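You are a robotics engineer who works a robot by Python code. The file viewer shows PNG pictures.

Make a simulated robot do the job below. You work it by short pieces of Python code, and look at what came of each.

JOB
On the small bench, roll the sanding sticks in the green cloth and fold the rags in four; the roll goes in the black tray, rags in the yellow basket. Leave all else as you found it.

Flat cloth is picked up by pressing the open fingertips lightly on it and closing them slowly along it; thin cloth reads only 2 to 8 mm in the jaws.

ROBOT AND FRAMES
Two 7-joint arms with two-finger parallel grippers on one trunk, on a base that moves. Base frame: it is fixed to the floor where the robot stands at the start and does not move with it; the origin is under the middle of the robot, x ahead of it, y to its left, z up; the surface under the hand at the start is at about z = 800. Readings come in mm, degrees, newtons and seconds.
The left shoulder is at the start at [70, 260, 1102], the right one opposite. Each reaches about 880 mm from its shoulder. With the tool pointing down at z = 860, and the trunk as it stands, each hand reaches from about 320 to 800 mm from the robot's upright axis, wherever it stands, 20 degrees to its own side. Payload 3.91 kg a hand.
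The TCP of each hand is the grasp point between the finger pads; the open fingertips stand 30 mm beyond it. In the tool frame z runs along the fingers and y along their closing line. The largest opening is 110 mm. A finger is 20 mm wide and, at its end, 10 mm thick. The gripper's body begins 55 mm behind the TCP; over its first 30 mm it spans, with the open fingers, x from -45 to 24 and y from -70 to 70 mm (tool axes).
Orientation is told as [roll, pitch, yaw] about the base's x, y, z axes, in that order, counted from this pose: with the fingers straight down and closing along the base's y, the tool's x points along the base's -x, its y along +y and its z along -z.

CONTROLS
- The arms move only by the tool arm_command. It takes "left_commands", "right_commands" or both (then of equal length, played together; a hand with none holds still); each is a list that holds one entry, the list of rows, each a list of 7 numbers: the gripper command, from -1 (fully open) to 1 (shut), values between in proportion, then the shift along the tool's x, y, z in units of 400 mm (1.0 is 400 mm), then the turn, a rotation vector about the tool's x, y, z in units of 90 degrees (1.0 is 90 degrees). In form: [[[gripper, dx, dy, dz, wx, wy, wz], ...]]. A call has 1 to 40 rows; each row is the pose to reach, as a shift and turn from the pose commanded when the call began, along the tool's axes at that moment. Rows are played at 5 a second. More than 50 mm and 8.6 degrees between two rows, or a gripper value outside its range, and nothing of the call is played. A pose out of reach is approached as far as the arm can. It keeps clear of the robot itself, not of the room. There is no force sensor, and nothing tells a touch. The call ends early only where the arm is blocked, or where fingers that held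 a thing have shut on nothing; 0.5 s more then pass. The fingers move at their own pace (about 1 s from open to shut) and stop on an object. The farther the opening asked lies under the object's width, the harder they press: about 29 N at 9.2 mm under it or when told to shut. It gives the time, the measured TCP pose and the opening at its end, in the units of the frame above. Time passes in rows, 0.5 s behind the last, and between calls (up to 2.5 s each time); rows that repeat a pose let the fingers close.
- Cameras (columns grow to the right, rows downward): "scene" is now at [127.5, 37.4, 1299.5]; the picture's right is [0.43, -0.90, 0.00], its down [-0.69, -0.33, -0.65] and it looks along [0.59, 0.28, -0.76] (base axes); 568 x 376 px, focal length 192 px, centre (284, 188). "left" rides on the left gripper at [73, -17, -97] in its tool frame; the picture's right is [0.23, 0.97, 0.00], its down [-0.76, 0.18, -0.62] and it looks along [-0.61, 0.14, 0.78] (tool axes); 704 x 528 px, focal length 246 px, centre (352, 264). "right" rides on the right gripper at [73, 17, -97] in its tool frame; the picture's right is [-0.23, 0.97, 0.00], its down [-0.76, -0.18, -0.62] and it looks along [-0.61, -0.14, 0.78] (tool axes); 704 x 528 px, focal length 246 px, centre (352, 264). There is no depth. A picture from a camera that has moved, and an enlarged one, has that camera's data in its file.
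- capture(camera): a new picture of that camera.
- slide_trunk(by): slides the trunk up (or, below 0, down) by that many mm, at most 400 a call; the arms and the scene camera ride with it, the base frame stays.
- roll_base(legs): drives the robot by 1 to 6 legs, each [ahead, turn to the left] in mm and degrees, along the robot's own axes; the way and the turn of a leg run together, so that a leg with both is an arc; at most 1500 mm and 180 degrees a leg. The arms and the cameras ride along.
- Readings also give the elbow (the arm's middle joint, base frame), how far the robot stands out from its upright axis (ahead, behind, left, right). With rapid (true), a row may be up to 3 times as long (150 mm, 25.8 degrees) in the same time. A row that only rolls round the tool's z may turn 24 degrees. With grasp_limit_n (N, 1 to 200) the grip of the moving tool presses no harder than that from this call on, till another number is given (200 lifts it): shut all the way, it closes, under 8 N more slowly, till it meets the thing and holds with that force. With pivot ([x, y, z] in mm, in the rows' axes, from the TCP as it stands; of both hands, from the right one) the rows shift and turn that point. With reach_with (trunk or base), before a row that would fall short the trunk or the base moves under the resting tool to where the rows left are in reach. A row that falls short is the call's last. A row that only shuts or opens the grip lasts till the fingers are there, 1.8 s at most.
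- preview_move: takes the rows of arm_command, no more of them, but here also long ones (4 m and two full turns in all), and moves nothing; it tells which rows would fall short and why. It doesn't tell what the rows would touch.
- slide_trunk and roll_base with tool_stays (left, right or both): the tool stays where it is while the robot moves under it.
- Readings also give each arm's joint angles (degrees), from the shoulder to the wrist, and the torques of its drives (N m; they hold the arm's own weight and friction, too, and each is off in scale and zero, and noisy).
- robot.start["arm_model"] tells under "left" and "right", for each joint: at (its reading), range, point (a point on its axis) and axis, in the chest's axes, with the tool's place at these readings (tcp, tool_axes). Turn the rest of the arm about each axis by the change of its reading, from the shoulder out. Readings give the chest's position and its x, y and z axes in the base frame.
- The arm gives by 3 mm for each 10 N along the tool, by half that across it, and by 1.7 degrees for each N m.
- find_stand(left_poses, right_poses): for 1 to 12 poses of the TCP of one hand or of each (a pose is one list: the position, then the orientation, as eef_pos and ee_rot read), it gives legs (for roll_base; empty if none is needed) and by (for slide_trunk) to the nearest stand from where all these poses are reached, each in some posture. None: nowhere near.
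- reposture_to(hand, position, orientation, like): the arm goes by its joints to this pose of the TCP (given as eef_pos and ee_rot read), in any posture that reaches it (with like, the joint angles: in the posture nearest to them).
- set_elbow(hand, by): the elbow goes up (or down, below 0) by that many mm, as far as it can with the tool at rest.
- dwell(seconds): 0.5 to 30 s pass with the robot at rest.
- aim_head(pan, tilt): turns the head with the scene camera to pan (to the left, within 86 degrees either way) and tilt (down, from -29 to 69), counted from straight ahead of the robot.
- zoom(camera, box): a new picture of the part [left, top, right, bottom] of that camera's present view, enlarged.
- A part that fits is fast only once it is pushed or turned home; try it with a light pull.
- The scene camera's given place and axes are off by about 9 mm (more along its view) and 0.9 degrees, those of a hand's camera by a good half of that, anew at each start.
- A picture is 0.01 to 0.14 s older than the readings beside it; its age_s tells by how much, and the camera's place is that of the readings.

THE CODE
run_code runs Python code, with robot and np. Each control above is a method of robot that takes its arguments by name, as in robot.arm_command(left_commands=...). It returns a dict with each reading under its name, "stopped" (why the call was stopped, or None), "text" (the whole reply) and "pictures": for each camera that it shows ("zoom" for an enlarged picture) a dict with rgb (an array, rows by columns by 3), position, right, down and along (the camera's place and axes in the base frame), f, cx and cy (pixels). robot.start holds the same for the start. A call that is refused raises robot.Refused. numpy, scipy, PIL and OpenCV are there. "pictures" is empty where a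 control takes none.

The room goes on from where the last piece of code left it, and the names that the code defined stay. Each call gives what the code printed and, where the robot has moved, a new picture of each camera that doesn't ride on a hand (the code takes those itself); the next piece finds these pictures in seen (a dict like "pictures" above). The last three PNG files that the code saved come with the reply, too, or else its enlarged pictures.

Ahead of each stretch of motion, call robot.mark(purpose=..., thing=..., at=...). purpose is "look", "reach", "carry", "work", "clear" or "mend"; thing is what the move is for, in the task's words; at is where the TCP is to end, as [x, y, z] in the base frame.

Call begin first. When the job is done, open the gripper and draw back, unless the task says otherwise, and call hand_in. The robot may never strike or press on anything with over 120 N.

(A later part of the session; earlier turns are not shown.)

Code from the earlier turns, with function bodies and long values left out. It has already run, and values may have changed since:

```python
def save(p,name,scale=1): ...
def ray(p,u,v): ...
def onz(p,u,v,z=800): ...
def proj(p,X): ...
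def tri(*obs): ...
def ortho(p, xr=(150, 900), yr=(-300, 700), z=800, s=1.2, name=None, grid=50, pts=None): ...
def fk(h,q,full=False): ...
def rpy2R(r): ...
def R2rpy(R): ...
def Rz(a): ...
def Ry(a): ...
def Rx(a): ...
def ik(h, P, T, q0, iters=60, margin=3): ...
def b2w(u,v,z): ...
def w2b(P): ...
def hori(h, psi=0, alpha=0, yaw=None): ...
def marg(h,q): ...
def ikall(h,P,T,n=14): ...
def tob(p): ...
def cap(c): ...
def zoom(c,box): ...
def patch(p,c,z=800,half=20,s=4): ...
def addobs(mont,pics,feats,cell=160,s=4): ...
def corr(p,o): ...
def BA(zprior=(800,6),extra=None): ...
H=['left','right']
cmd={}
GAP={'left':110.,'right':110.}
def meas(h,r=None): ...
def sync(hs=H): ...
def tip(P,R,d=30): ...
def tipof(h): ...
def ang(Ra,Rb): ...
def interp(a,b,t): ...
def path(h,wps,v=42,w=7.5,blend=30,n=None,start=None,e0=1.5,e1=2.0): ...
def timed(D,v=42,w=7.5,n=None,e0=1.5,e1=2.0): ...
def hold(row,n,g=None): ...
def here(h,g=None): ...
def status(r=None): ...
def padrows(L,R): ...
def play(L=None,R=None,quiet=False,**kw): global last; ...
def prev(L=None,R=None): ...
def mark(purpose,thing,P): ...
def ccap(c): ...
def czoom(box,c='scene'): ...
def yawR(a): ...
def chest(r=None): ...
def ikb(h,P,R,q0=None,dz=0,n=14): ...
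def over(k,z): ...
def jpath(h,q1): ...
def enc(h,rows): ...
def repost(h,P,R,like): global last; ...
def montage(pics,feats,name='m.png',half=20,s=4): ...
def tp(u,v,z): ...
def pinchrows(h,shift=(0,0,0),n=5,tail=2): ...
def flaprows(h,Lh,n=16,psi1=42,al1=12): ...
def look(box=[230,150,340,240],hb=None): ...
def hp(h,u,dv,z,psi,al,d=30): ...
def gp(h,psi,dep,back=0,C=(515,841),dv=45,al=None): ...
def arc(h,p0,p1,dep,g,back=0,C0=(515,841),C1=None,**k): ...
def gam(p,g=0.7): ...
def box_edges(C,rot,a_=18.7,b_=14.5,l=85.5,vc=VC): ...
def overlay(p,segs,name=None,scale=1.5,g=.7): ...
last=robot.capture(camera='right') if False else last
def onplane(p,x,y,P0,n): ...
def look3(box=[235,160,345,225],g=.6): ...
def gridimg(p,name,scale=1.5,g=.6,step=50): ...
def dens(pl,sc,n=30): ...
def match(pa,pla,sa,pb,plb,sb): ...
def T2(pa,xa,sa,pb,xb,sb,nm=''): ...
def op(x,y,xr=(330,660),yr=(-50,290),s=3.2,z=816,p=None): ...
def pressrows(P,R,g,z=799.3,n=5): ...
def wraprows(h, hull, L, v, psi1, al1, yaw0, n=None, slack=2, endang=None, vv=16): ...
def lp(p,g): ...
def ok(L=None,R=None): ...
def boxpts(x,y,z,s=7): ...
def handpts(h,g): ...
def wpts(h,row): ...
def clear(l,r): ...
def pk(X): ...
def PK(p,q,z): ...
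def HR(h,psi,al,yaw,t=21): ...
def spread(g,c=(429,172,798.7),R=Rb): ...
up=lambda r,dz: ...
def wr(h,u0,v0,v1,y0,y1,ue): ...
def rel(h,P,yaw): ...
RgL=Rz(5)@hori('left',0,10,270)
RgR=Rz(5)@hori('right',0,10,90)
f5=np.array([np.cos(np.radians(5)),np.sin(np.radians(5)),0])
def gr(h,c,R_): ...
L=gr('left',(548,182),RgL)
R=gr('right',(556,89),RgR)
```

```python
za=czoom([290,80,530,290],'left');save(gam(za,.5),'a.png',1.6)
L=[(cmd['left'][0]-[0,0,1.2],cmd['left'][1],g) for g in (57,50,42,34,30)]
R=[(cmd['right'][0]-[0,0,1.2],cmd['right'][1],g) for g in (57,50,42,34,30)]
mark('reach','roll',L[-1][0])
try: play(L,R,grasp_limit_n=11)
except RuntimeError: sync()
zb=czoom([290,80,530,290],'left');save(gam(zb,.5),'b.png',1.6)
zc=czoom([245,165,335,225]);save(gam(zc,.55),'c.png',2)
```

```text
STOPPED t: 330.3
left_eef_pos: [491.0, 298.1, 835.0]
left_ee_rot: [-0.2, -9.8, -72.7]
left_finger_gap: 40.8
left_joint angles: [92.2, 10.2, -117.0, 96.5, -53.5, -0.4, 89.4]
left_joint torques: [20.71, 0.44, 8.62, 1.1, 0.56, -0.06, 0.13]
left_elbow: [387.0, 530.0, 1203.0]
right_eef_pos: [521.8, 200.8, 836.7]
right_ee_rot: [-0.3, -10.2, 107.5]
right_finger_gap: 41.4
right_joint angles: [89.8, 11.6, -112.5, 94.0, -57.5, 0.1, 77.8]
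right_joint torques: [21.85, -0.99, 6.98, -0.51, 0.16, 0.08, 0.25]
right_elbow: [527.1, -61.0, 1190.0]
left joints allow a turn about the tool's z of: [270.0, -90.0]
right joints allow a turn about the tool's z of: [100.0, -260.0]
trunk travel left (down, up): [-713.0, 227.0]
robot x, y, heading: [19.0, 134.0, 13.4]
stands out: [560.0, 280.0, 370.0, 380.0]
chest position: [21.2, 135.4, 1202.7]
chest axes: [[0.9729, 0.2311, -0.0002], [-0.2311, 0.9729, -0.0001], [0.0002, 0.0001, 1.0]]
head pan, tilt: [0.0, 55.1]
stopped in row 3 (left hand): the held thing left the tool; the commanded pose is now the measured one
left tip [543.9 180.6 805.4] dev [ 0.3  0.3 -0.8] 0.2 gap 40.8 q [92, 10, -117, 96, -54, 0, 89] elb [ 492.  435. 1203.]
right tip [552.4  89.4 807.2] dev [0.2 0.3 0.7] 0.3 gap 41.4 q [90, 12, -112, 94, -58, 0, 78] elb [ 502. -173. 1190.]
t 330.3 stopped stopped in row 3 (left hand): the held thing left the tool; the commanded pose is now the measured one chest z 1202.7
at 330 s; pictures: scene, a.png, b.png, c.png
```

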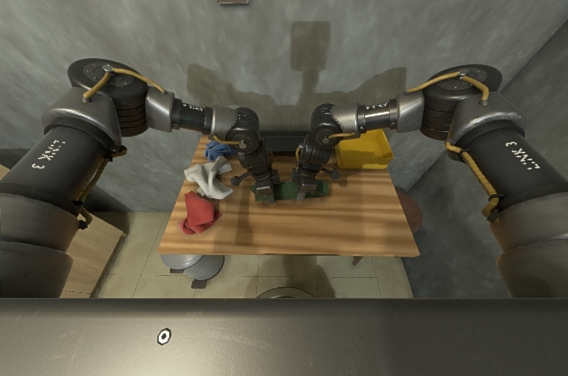

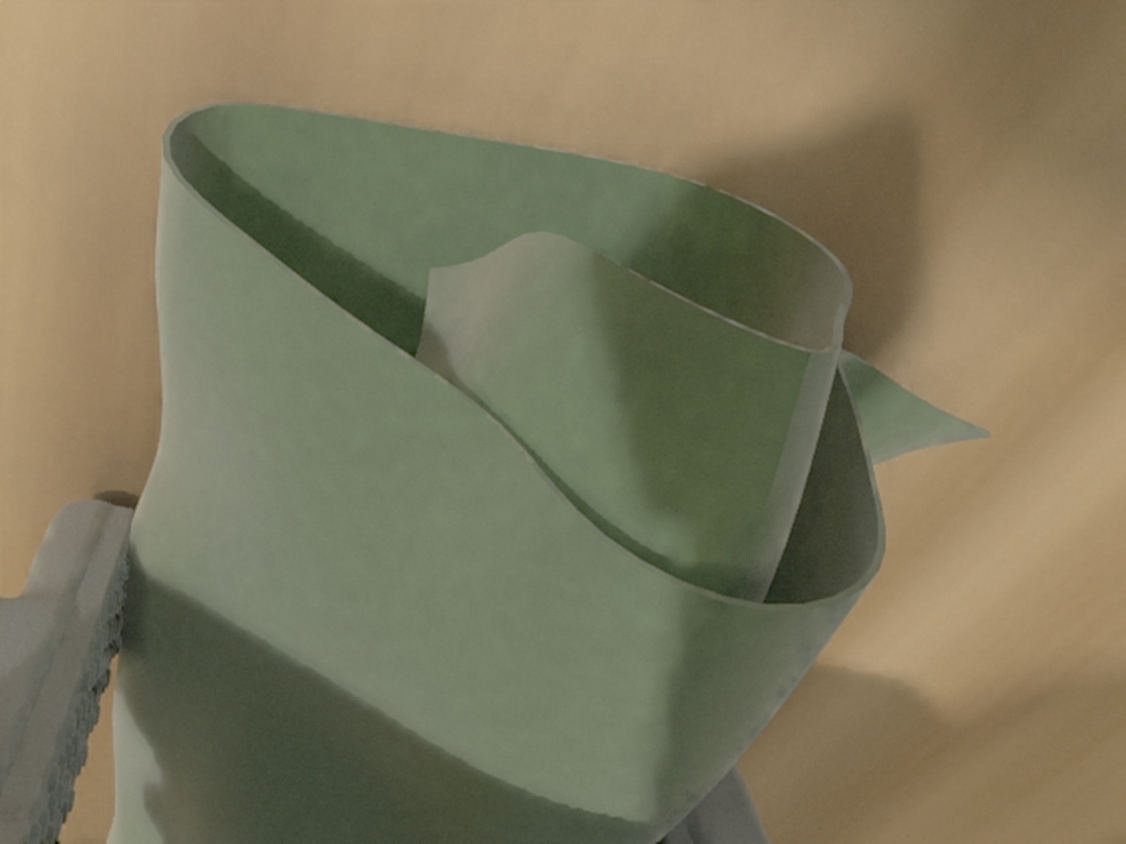

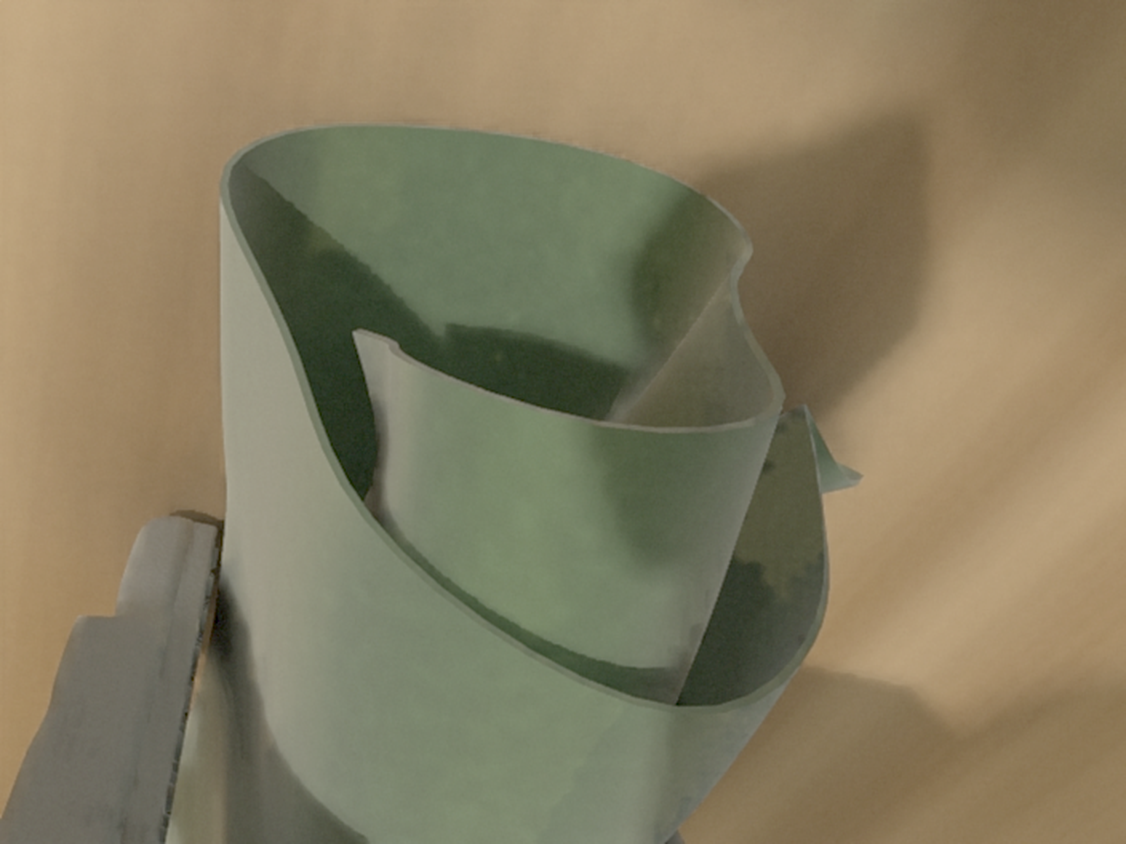

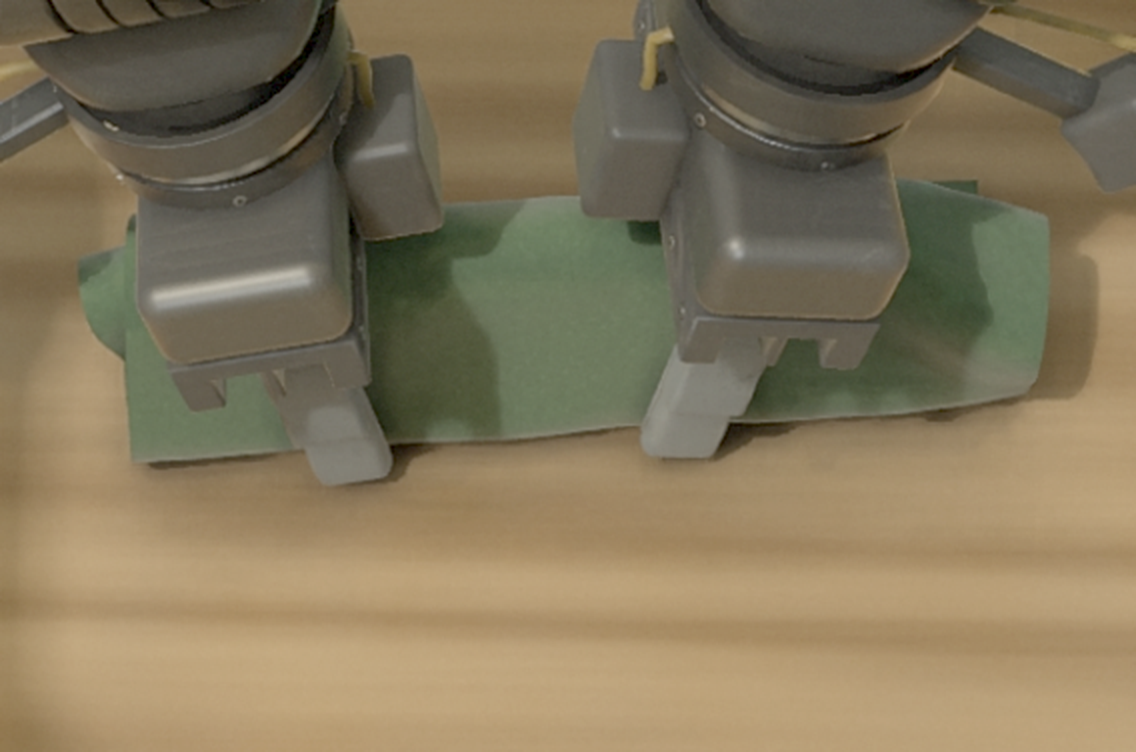

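```python
GAP['left']=42;GAP['right']=42
L=[(cmd['left'][0],cmd['left'][1],g) for g in (22,22,22)]
R=[(cmd['right'][0],cmd['right'][1],g) for g in (22,22,22)]
try: play(L,R,grasp_limit_n=11)
except RuntimeError: sync()
V=look3([245,165,335,225])
```

```text
NOTE ["left joints allow a turn about the tool's z of: [270.0, -90.0]", "right joints allow a turn about the tool's z of: [100.0, -260.0]"]
left tip [543.6 180.2 805.9] dev [-0.2 -0.4  0.5] 0.2 gap 23.5 q [92, 10, -117, 96, -54, 0, 89] elb [ 492.  435. 1204.]
right tip [551.8  89.8 807.7] dev [-0.8  0.3  0.5] 0.4 gap 23.5 q [90, 12, -112, 94, -57, 0, 78] elb [ 501. -175. 1189.]
t 332.5 stopped None chest z 1202.7
at 333 s; pictures: scene, a.png, b.png, c.png
```

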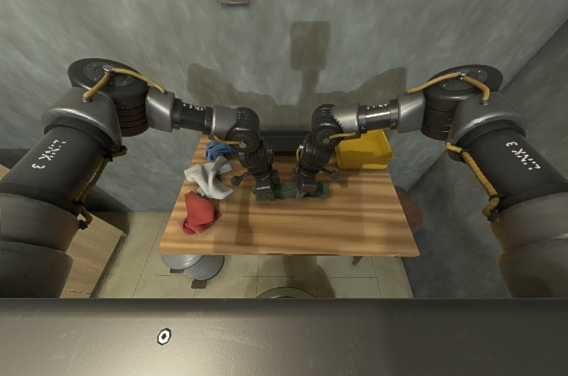

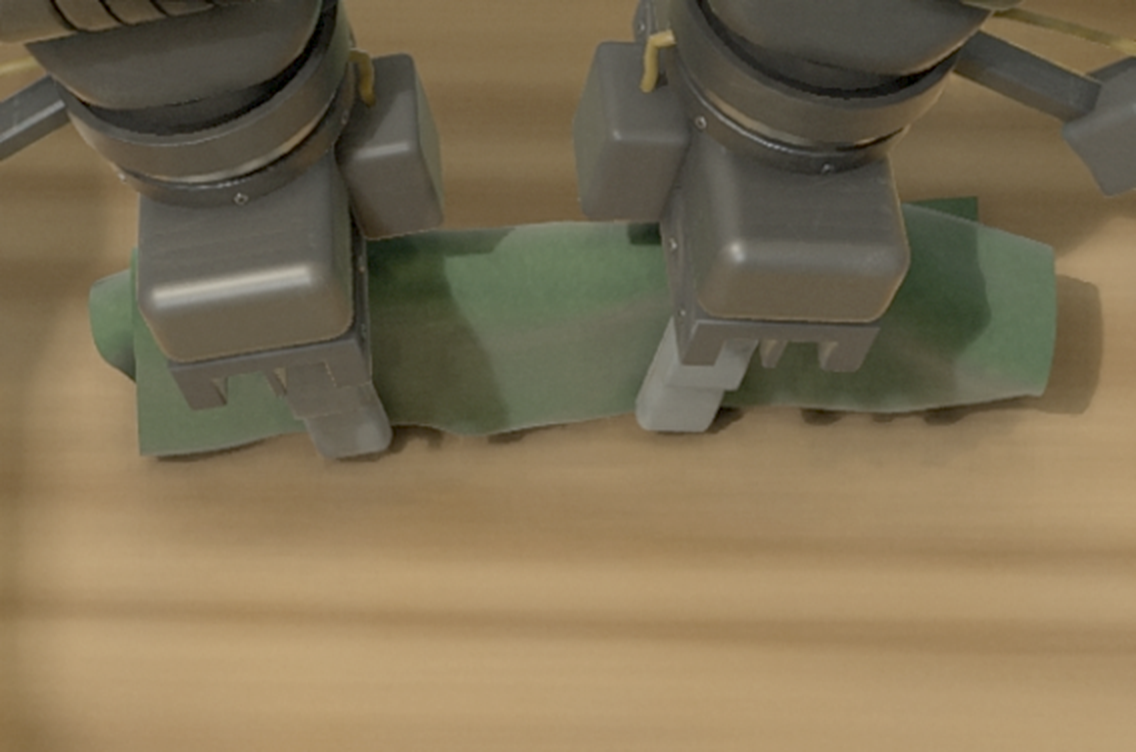

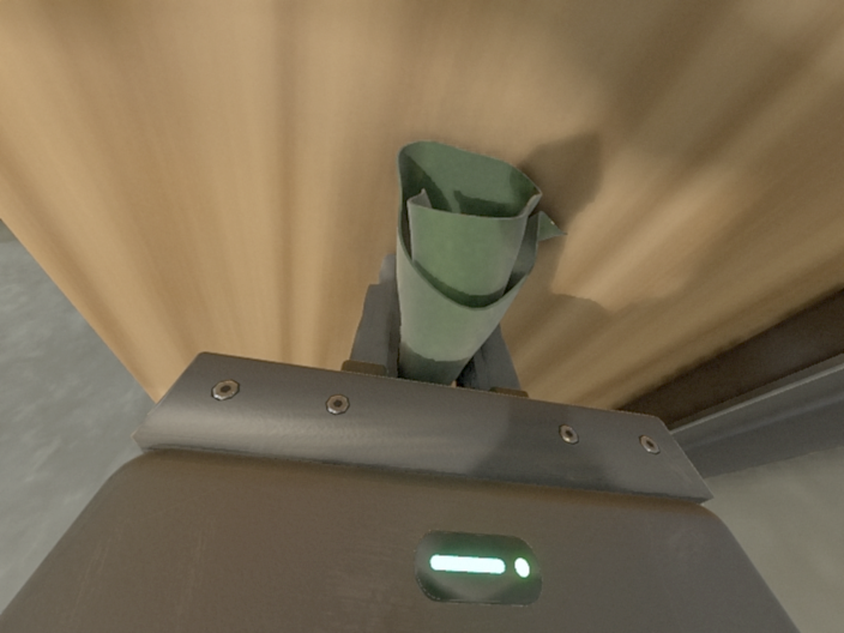

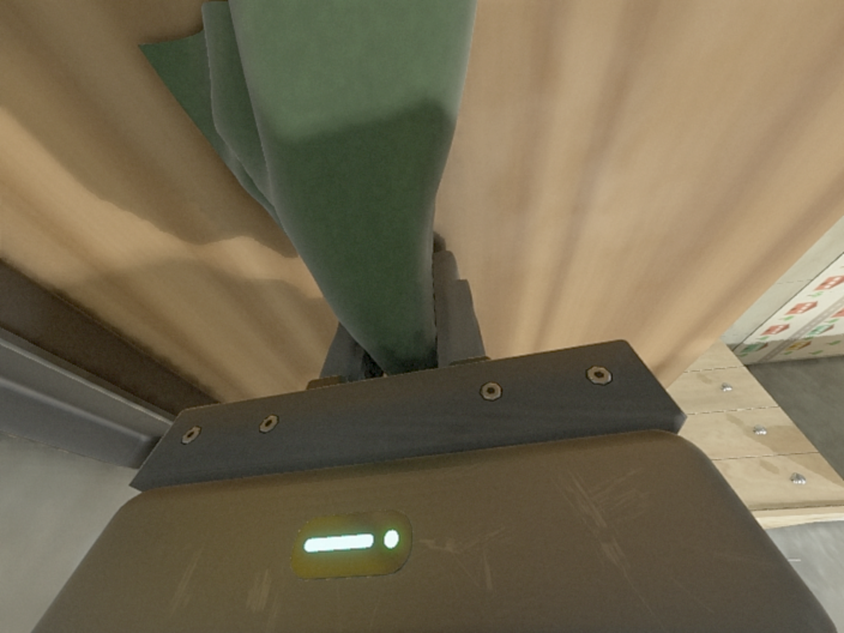

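```python
za=czoom([315,95,485,300],'left');save(gam(za,.42),'a.png',1.8)
zc=czoom([248,182,272,206]);save(gam(zc,.5),'c.png',1.5)
zb=czoom([100,0,420,330],'right');save(gam(zb,.5),'b.png',1.5)
print(za['position'],zb['position'])
```

```text
[515.47523199 275.18926524 922.69345711] [536.5013733   -8.77468239 924.87999067]
at 333 s; pictures: a.png, c.png, b.png
```

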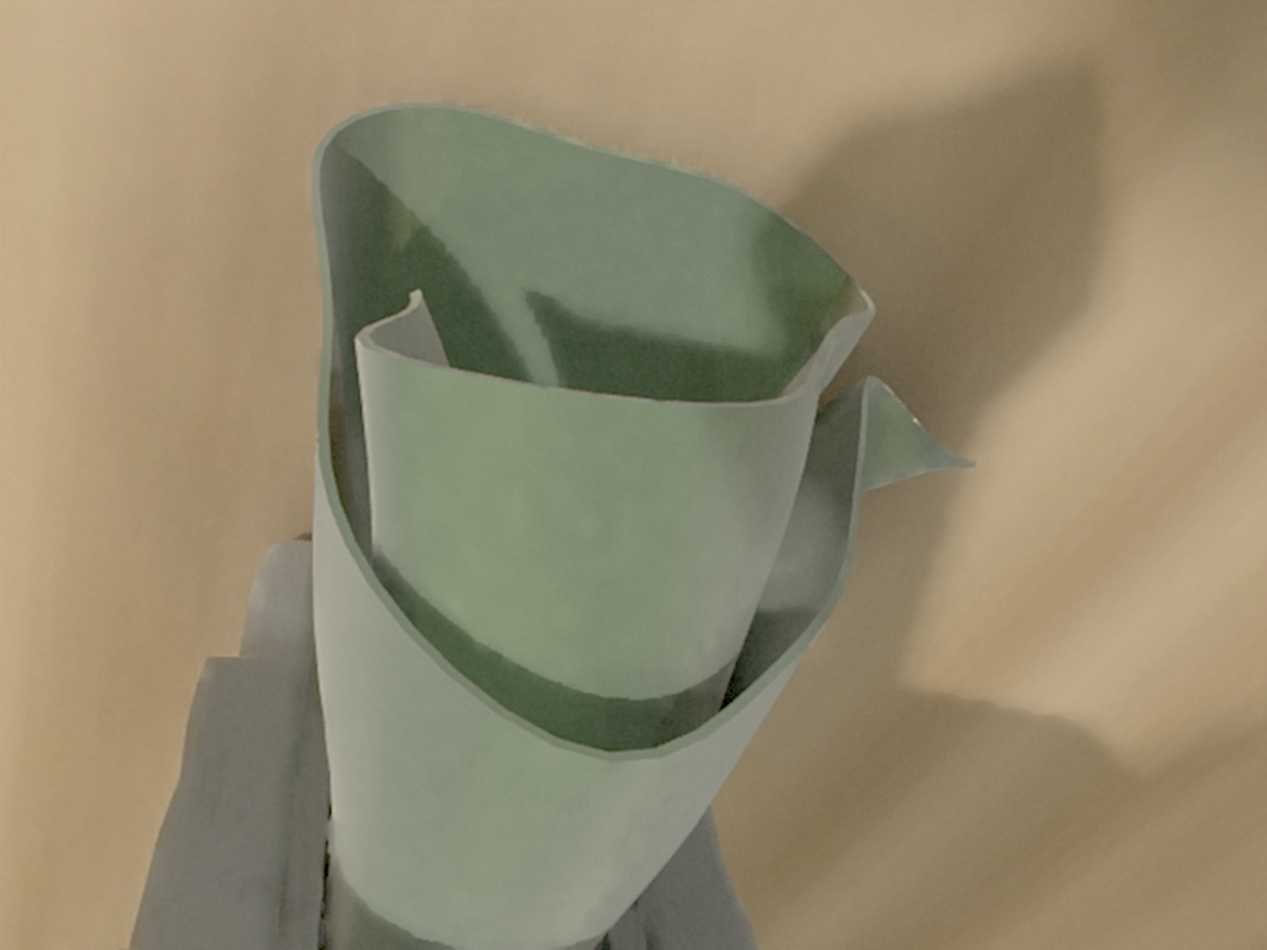

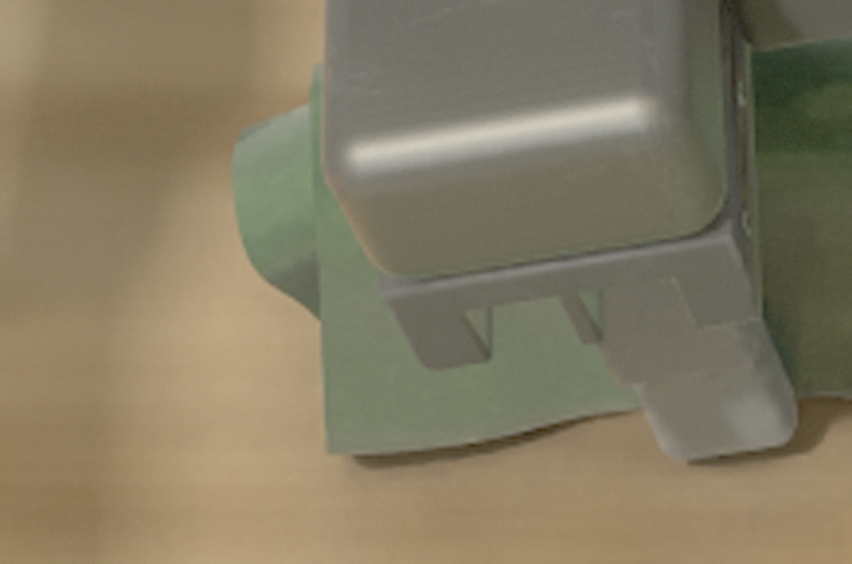

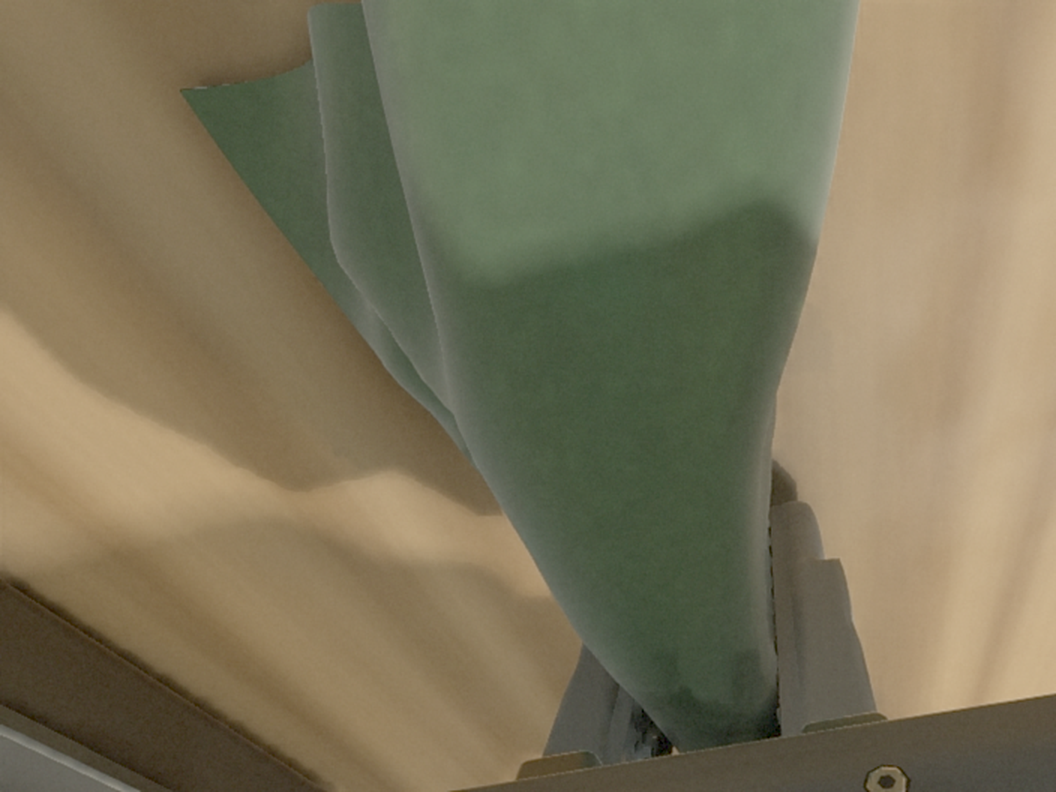

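```python
print('inner')
Xi=match(za,[(418,290),(358,342),(450,367),(560,388),(700,404),(790,400),(830,340),(873,310)],1.8,zc,[(335,345),(320,320),(285,292),(255,272),(238,230),(234,170),(242,135),(275,115),(310,104)],1.5)
print('outer')
Xo=match(za,[(315,165),(322,300),(322,440),(360,560),(450,665),(560,745),(650,753),(740,710),(820,625),(852,540),(865,385)],1.8,zc,[(329,452),(325,380),(320,300),(316,200),(313,100),(317,64),(325,50)],1.5)
print('bottom',[onz(za,x/1.8,y/1.8,801.6).round(1).tolist() for x,y in [(420,104),(560,140),(720,182),(975,464),(870,378)]])
print('right',[onz(zb,x/1.5,y/1.5,z).round(1).tolist() for x,y,z in [(180,90,802),(330,290,802),(465,450,802)]])
```

```text
inner
(np.float64(418.0), np.float64(290.0)) [523.3 242.7 850. ] 0.0 (271, 283)
(np.float64(358.0), np.float64(342.0)) [519.8 243.7 861. ] 0.0 (250, 261)
(np.float64(450.0), np.float64(367.0)) [524.7 245.6 864.2] 0.1 (237, 220)
(np.float64(560.0), np.float64(388.0)) [530.7 246.6 864.7] 0.1 (235, 182)
(np.float64(700.0), np.float64(404.0)) [539.3 247.1 862.3] 0.1 (240, 142)
(np.float64(790.0), np.float64(400.0)) [547.  246.1 855.7] 0.0 (260, 124)
(np.float64(830.0), np.float64(340.0)) [549.6 248.5 850.6] 0.0 (251, 130)
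(np.float64(873.0), np.float64(310.0)) [553.7 249.2 845.1] 0.0 (254, 128)
outer
(np.float64(315.0), np.float64(165.0)) [515.  237.3 822. ] 0.1 (328, 433)
(np.float64(322.0), np.float64(300.0)) [517.8 235.8 841.2] 0.0 (323, 348)
(np.float64(322.0), np.float64(440.0)) [519.7 234.5 857.1] 0.2 (319, 277)
(np.float64(360.0), np.float64(560.0)) [523.2 233.8 867.3] 0.1 (317, 217)
(np.float64(450.0), np.float64(665.0)) [529.1 233.8 874.5] 0.2 (315, 153)
(np.float64(560.0), np.float64(745.0)) [535.4 234.1 878.8] 0.0 (313, 99)
(np.float64(650.0), np.float64(753.0)) [540.8 234.3 877.9] 0.0 (316, 71)
(np.float64(740.0), np.float64(710.0)) [547.  234.9 872.8] 0.0 (321, 57)
(np.float64(820.0), np.float64(625.0)) [553.3 236.6 864.2] 0.0 (322, 56)
(np.float64(852.0), np.float64(540.0)) [556.3 238.7 856.5] 0.0 (316, 70)
(np.float64(865.0), np.float64(385.0)) [559.7 241.8 838.7] 0.1 (314, 120)
bottom [[523.1, 238.1, 801.6], [537.0, 239.5, 801.6], [553.4, 241.0, 801.6], [597.3, 222.6, 801.6], [579.4, 227.9, 801.6]]
right [[619.2, -7.4, 802.0], [615.4, 20.9, 802.0], [607.3, 55.9, 802.0]]
at 333 s; pictures: none, as the robot has not moved
```

```python
G0={h:(cmd[h][0].copy(),cmd[h][1].copy()) for h in H}
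M0=(tipof('left')+tipof('right'))/2 if False else sum(G0[h][0]+G0[h][1][:,2]*30 for h in H)/2
print(M0)
def both(P,yaw=-5,psi=0,g=10):
    Q=Ry(psi)@Rz(yaw);return {h:(np.array(P,float)+Q@(G0[h][0]-M0),Q@G0[h][1],g) for h in H}
def bpath(keys,n=None,**kw):
    # keys: (P,yaw,psi,g); both hands ride one rigid path
    st=(np.array(BP[0],float),Ry(BP[2])@Rz(BP[1]),BP[3])
    rows=path('left',[(np.array(k[0],float),Ry(k[2])@Rz(k[1]),k[3]) for k in keys],start=st,n=n,**kw)
    return [[(P+Q@(G0[h][0]-M0),Q@G0[h][1],g) for P,Q,g in rows] for h in H]
BP=(M0,0,0,10)
L,R=bpath([(M0+[0,0,30],-1,0,10),((575,127,880),-5,0,10)],v=14,blend=20,e0=2.5)
L=hold(here('left'),2,10)+L;R=hold(here('right'),2,10)+R
print(H);ok(L,R)
mark('carry','roll',L[-1][0])
play(L,R,grasp_limit_n=11)
BP=((575,127,880),-5,0,10)
V=look3([235,150,345,225])
```

```text
[548.16058535 134.99336228 806.30623982]
['left', 'right']
11 rows: every row is in reach
NOTE ["left joints allow a turn about the tool's z of: [270.0, -90.0]", "right joints allow a turn about the tool's z of: [90.0, -270.0]"]
left tip [575.1 172.4 878.8] dev [ 0.4 -0.5 -0.3] 0.3 gap 22.6 q [100, 9, -113, 92, -58, 10, 84] elb [ 489.  427. 1254.]
right tip [575.3  81.2 880. ] dev [ 0.2 -0.  -0.9] 0.4 gap 22.4 q [96, 14, -108, 95, -63, 6, 82] elb [ 499. -186. 1235.]
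t 335.5 stopped None chest z 1202.7
at 336 s; pictures: scene, a.png, b.png, c.png
```

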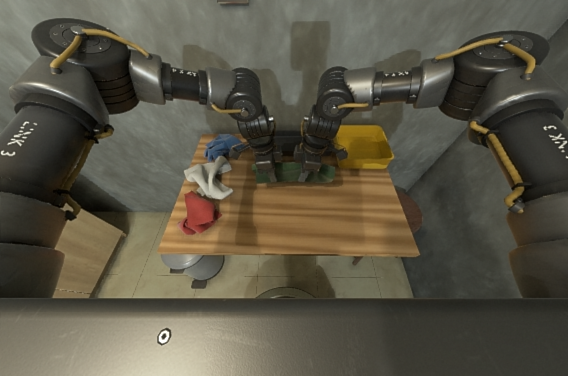

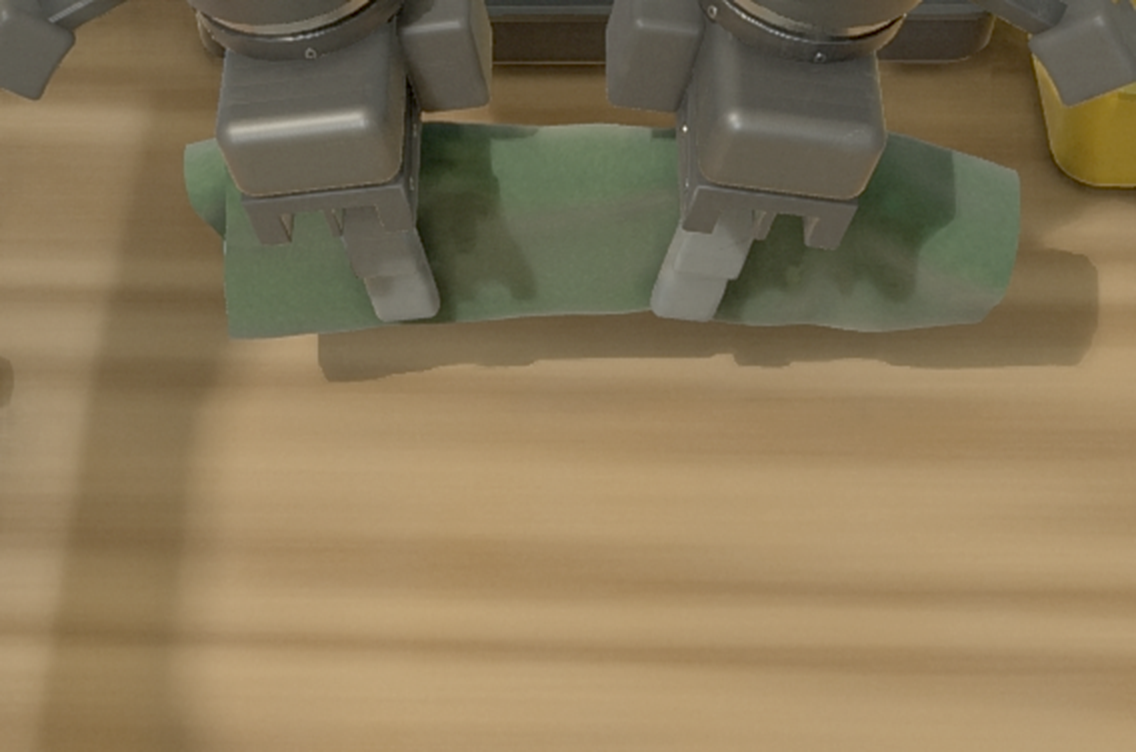

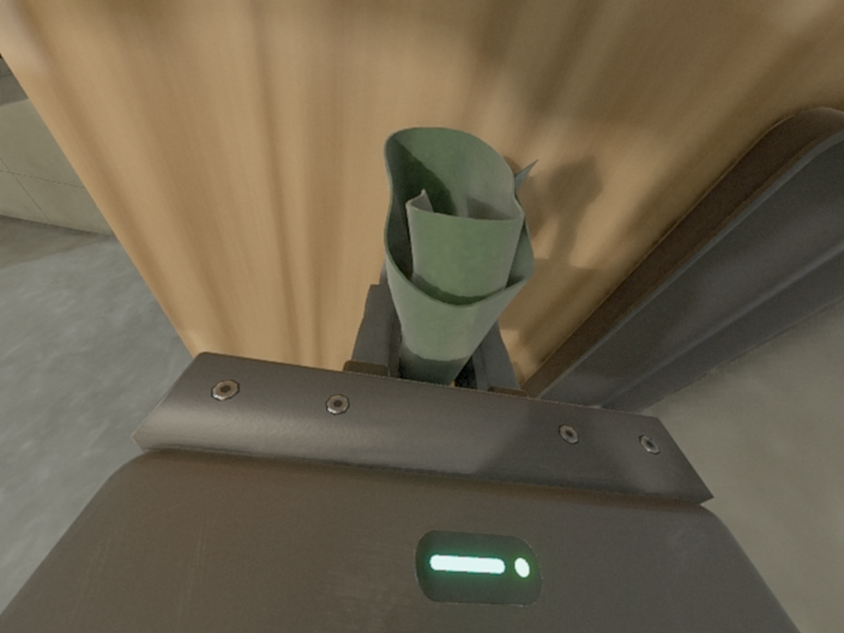

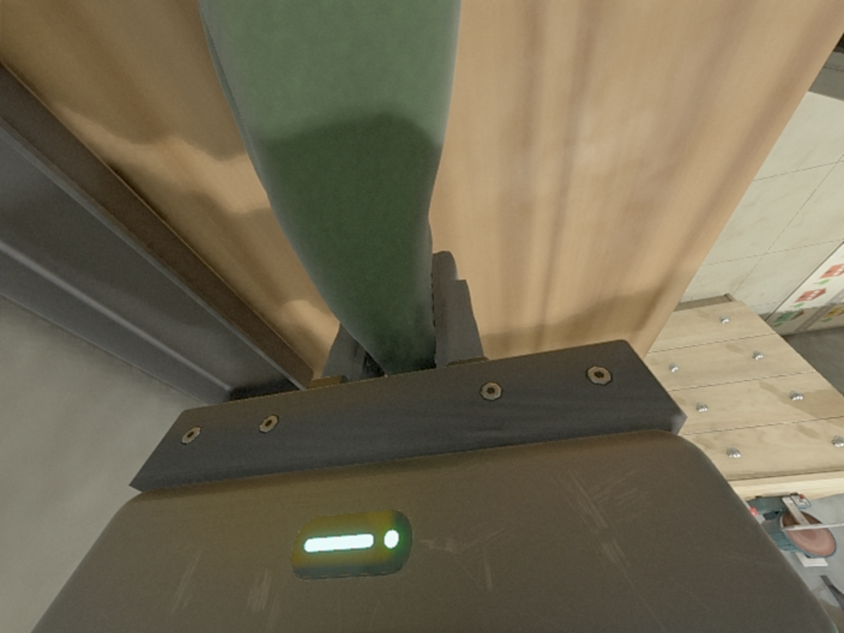

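```python
print([onz(V[1],537/1.2,160/1.2,z).round(1).tolist() for z in (840,850,860,870)])
pre={h:meas(h) for h in H};c0=np.array(last['chest position'])
mark('carry','roll',(690,172,908))
last=robot.roll_base(legs=[[115,0]])
print(last['text'])
for h in H:
    P,R_=meas(h);dR=R_@pre[h][1].T
    print(h,(P-pre[h][0]).round(1),round(ang(R_,pre[h][1]),2))
sync()
V=look3([215,130,385,240])
```

```text
[[615.7, 226.1, 840.0], [611.7, 228.8, 850.0], [607.8, 231.5, 860.0], [603.8, 234.3, 870.0]]
t: 340.1
left_eef_pos: [637.4, 322.3, 907.3]
left_ee_rot: [-0.3, -9.6, -77.6]
left_finger_gap: 22.6
left_joint angles: [99.6, 9.2, -113.4, 92.5, -58.1, 9.9, 83.8]
left_joint torques: [21.46, 1.54, 9.18, 0.21, 0.49, -0.1, 0.18]
left_elbow: [499.0, 548.0, 1254.0]
right_eef_pos: [659.0, 223.1, 908.8]
right_ee_rot: [0.1, -10.5, 102.4]
right_finger_gap: 22.4
right_joint angles: [96.5, 13.8, -107.5, 94.8, -63.1, 6.3, 82.5]
right_joint torques: [23.68, -0.91, 8.54, -1.17, 0.19, 0.24, 0.13]
right_elbow: [638.0, -50.1, 1236.0]
trunk travel left (down, up): [-713.0, 227.0]
robot x, y, heading: [131.2, 164.2, 13.3]
stands out: [580.0, 280.0, 360.0, 390.0]
chest position: [135.2, 162.2, 1202.7]
chest axes: [[0.9735, 0.2285, -0.002], [-0.2285, 0.9735, 0.0], [0.002, 0.0004, 1.0]]
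head pan, tilt: [0.0, 55.0]
left [116.5   0.5  -1.1] 0.15
right [116.2   0.6  -0.7] 0.23
at 341 s; pictures: scene, a.png, b.png, c.png
```

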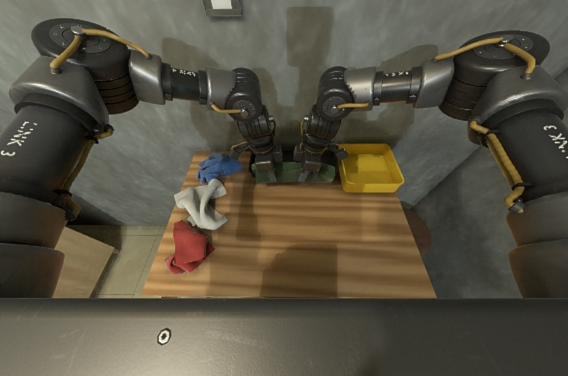

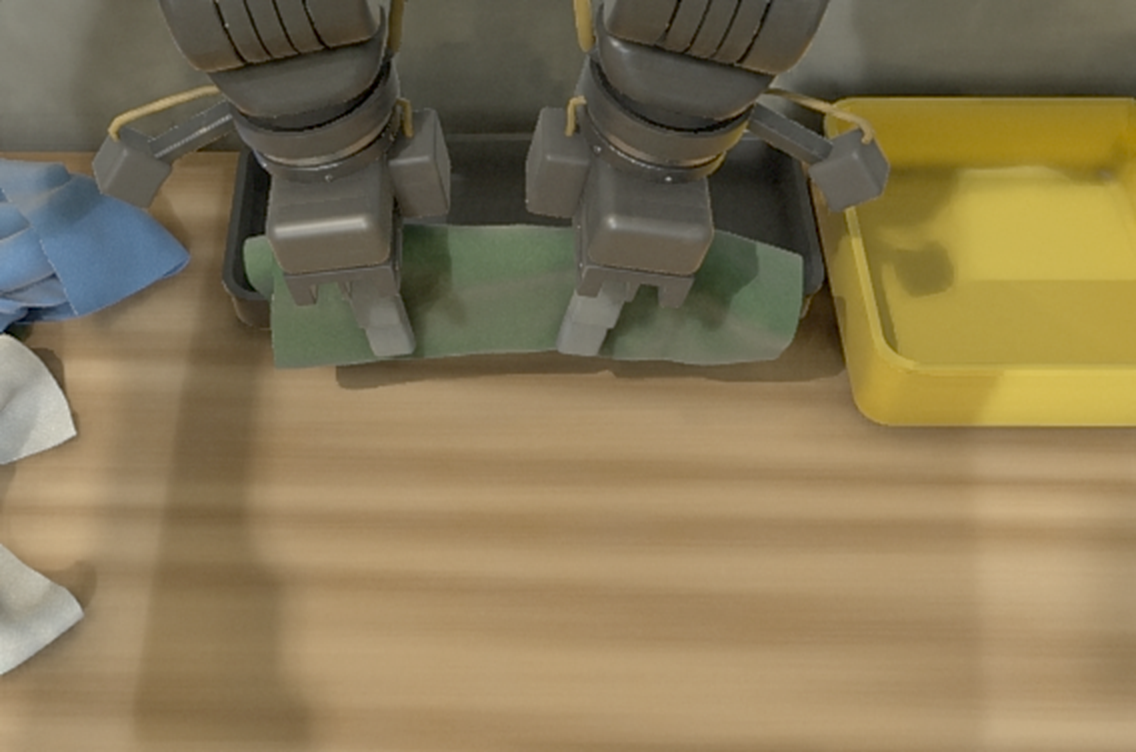

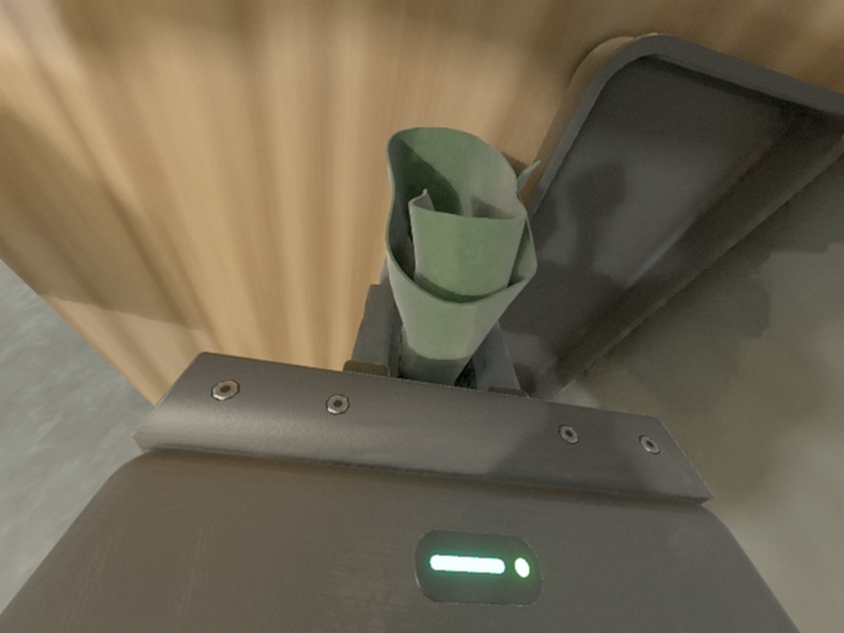

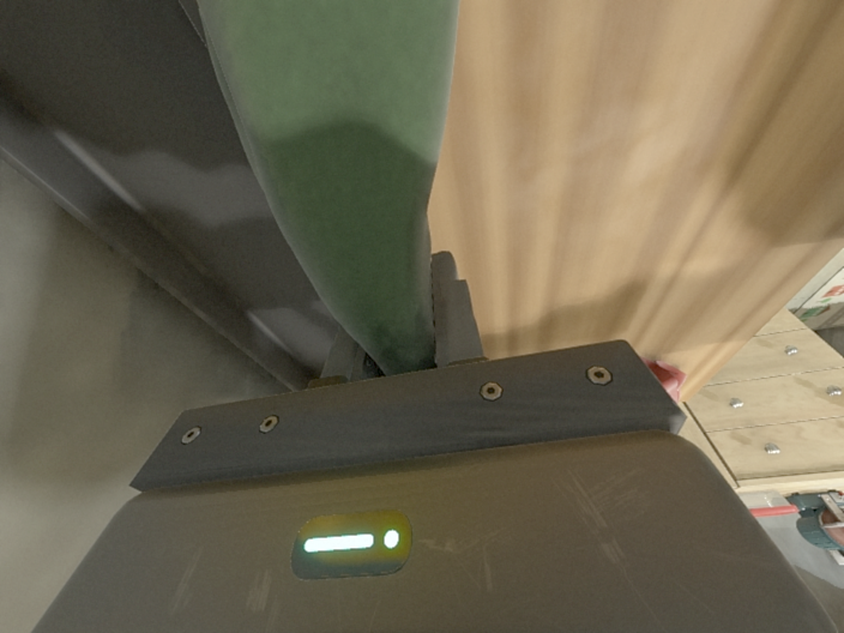

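```python
za=czoom([420,10,704,223],'left');save(gam(za,.45),'a.png',1.6)
zc=czoom([240,140,280,186]);save(gam(zc,.45),'b.png',2)
print('basket foot',[onz(V[0],x/2,y/2,800.3).round(1).tolist() for x,y in [(900,425),(1100,426)]])
print('bench back',[onz(V[0],x/2,y/2,800.3).round(1).tolist() for x,y in [(20,151),(200,152)]])
print(za['position'])
```

```text
basket foot [[681.2, -101.7, 800.3], [681.7, -211.5, 800.3]]
bench back [[889.6, 431.6, 800.3], [889.5, 313.9, 800.3]]
[669.84602588 269.50921034 995.19793143]
at 341 s; pictures: a.png, b.png
```

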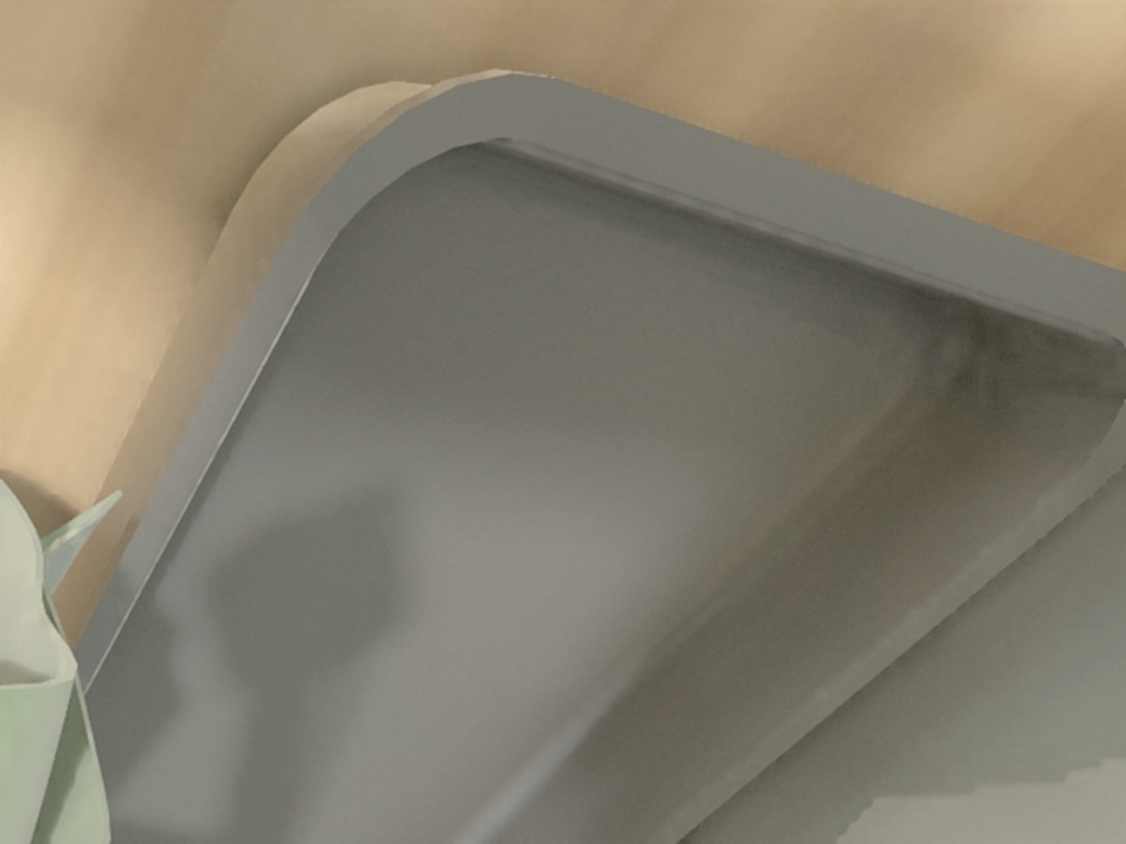

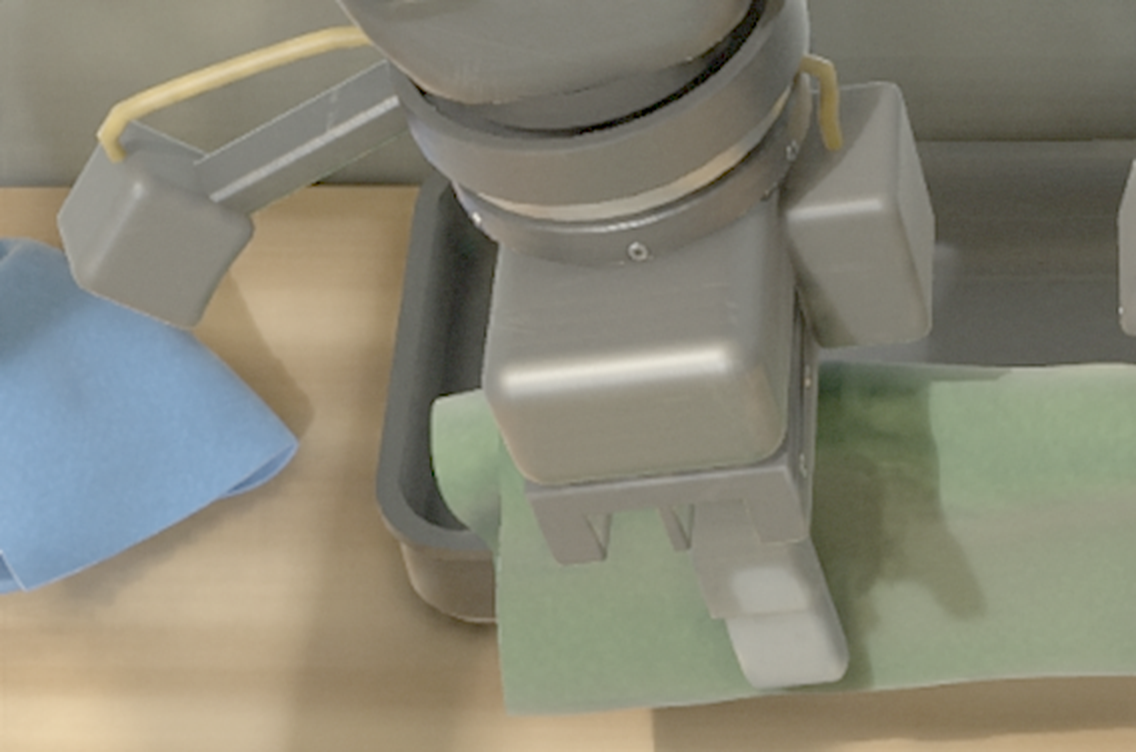

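```python
print('outer rim')
X=match(za,[(300,215),(360,145),(440,93),(520,73),(700,128),(1000,228)],1.6,zc,[(492,554),(450,556),(415,546),(388,522),(377,492),(390,380),(415,210),(425,180)],2)
print('inner rim')
X=match(za,[(335,237),(400,178),(470,146),(520,140),(800,238)],1.6,zc,[(470,531),(440,528),(412,512),(399,485),(412,370),(437,210)],2)
for z in (828,832,836):
    print(z,'near outer',[onz(za,x/1.6,y/1.6,z).round(1).tolist() for x,y in [(260,290),(90,620)]],'near inner',[onz(za,x/1.6,y/1.6,z).round(1).tolist() for x,y in [(290,315),(90,688)]])
    print('   far inner',[onz(za,x/1.6,y/1.6,z).round(1).tolist() for x,y in [(1050,497),(665,830)]],'far outer',[onz(za,x/1.6,y/1.6,z).round(1).tolist() for x,y in [(1100,487),(690,833)]])
print('floor far',[onz(za,x/1.6,y/1.6,803).round(1).tolist() for x,y in [(900,400),(620,680),(480,830)]],'foot',[onz(za,x/1.6,y/1.6,800.3).round(1).tolist() for x,y in [(200,285),(110,475)]])
```

```text
outer rim
(np.float64(300.0), np.float64(215.0)) [742.6 260.3 828.4] 0.0 (446, 555)
(np.float64(360.0), np.float64(145.0)) [745.4 268.1 828.4] 0.0 (414, 545)
(np.float64(440.0), np.float64(93.0)) [750.4 274.4 830.7] 0.0 (388, 522)
(np.float64(520.0), np.float64(73.0)) [787.4 280.9 776.3] 0.0 (414, 545)
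(np.float64(700.0), np.float64(128.0)) [783.9 279.1 829.2] 0.4 (386, 417)
(np.float64(1000.0), np.float64(228.0)) [829.1 279.8 829.6] 0.5 (405, 278)
inner rim
(np.float64(335.0), np.float64(237.0)) [745.9 259.7 834. ] 0.1 (447, 529)
(np.float64(400.0), np.float64(178.0)) [750.4 266.6 832.7] 0.0 (420, 517)
(np.float64(470.0), np.float64(146.0)) [757.5 271.1 830.7] 0.0 (406, 498)
(np.float64(520.0), np.float64(140.0)) [795.9 274.2 772.6] 0.0 (446, 529)
(np.float64(800.0), np.float64(238.0)) [801.4 273.  835.6] 0.4 (416, 343)
828 near outer [[742.7, 251.8, 828.0], [743.3, 203.1, 828.0]] near inner [[748.5, 250.3, 828.0], [749.6, 191.3, 828.0]]
   far inner [[875.3, 256.7, 828.0], [876.6, 191.1, 828.0]] far outer [[880.7, 259.5, 828.0], [882.0, 191.8, 828.0]]
832 near outer [[741.0, 252.3, 832.0], [741.5, 204.7, 832.0]] near inner [[746.6, 250.7, 832.0], [747.7, 193.2, 832.0]]
   far inner [[870.4, 257.0, 832.0], [871.6, 193.0, 832.0]] far outer [[875.6, 259.8, 832.0], [876.9, 193.6, 832.0]]
836 near outer [[739.2, 252.7, 836.0], [739.7, 206.3, 836.0]] near inner [[744.7, 251.2, 836.0], [745.8, 195.1, 836.0]]
   far inner [[865.4, 257.3, 836.0], [866.7, 194.9, 836.0]] far outer [[870.6, 260.0, 836.0], [871.8, 195.5, 836.0]]
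floor far [[865.1, 260.4, 803.0], [865.0, 207.9, 803.0], [867.1, 168.8, 803.0]] foot [[745.1, 247.3, 800.3], [745.5, 218.0, 800.3]]
at 341 s; pictures: none, as the robot has not moved
```

```python
G0={h:(cmd[h][0].copy(),cmd[h][1].copy()) for h in H}
M0=sum(G0[h][0]+G0[h][1][:,2]*30 for h in H)/2;print(M0)
GAP['left']=GAP['right']=10
BP=(M0,0,0,10)
keys=[((755,126,872),0,0,10),((768,126,842),0,1,10),((774,126,831),0,2,10)]
L,R=bpath(keys,v=20,blend=[20,5,3],e1=.3)
BP=keys[-1];keys=[((793,126,814),0,3,10),((791,126,810.5),0,4,10),((781,126,810),0,5,10)]
L2,R2=bpath(keys,v=7,blend=[3,2,2],e0=.1,e1=1.5)
L+=L2;R+=R2
for l in L[-9:]:
    W=wpts('left',l);low=W[W[:,2]<831]
    print((l[0]+l[1][:,2]*30).round(1),'min u below rim',low[:,0].min().round(1) if len(low) else None,'max u',W[:,0].max().round())
ok(L,R)
```

```text
[691.53257515 127.37912304 878.51146103]
[767.2 171.5 843.3] min u below rim None max u 840.0
[774.  171.5 830.2] min u below rim 759.0 max u 850.0
[778.4 171.5 826.3] min u below rim 763.4 max u 855.0
[783.  171.5 822.1] min u below rim 768.0 max u 860.0
[787.7 171.5 818. ] min u below rim 772.6 max u 865.0
[792.  171.5 813.6] min u below rim 777.0 max u 871.0
[788.7 171.5 809.6] min u below rim 773.7 max u 870.0
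[783.1 171.5 809.3] min u below rim 761.9 max u 866.0
[781.  171.5 809.2] min u below rim 759.9 max u 864.0
14 rows: every row is in reach
at 341 s; pictures: scene
```

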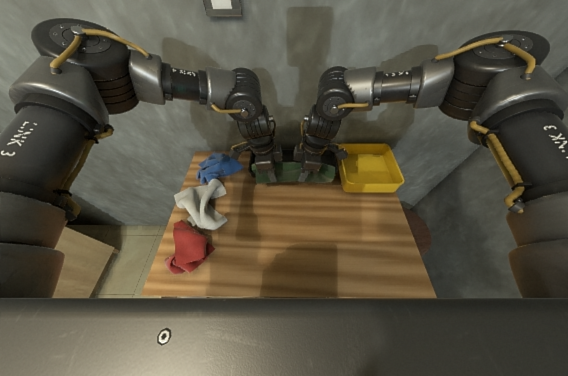

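```python
mark('carry','roll',L[-1][0])
play(L,R)
BP=keys[-1]
V=look3([235,120,345,195],g=.5)
```

```text
NOTE ["left joints allow a turn about the tool's z of: [250.0, -140.0]", "right joints allow a turn about the tool's z of: [130.0, -250.0]"]
left tip [781.7 170.5 813. ] dev [ 0.3 -1.1  3.8] 0.8 gap 23.4 q [90, -4, -123, 51, -56, 29, 62] elb [ 607.  344. 1188.]
right tip [780.6  79.8 813.6] dev [-0.7 -0.6  2.8] 0.6 gap 22.6 q [89, 2, -116, 55, -61, 23, 59] elb [ 616. -109. 1182.]
t 343.9 stopped None chest z 1202.7
at 345 s; pictures: scene, a.png, b.png, c.png
```

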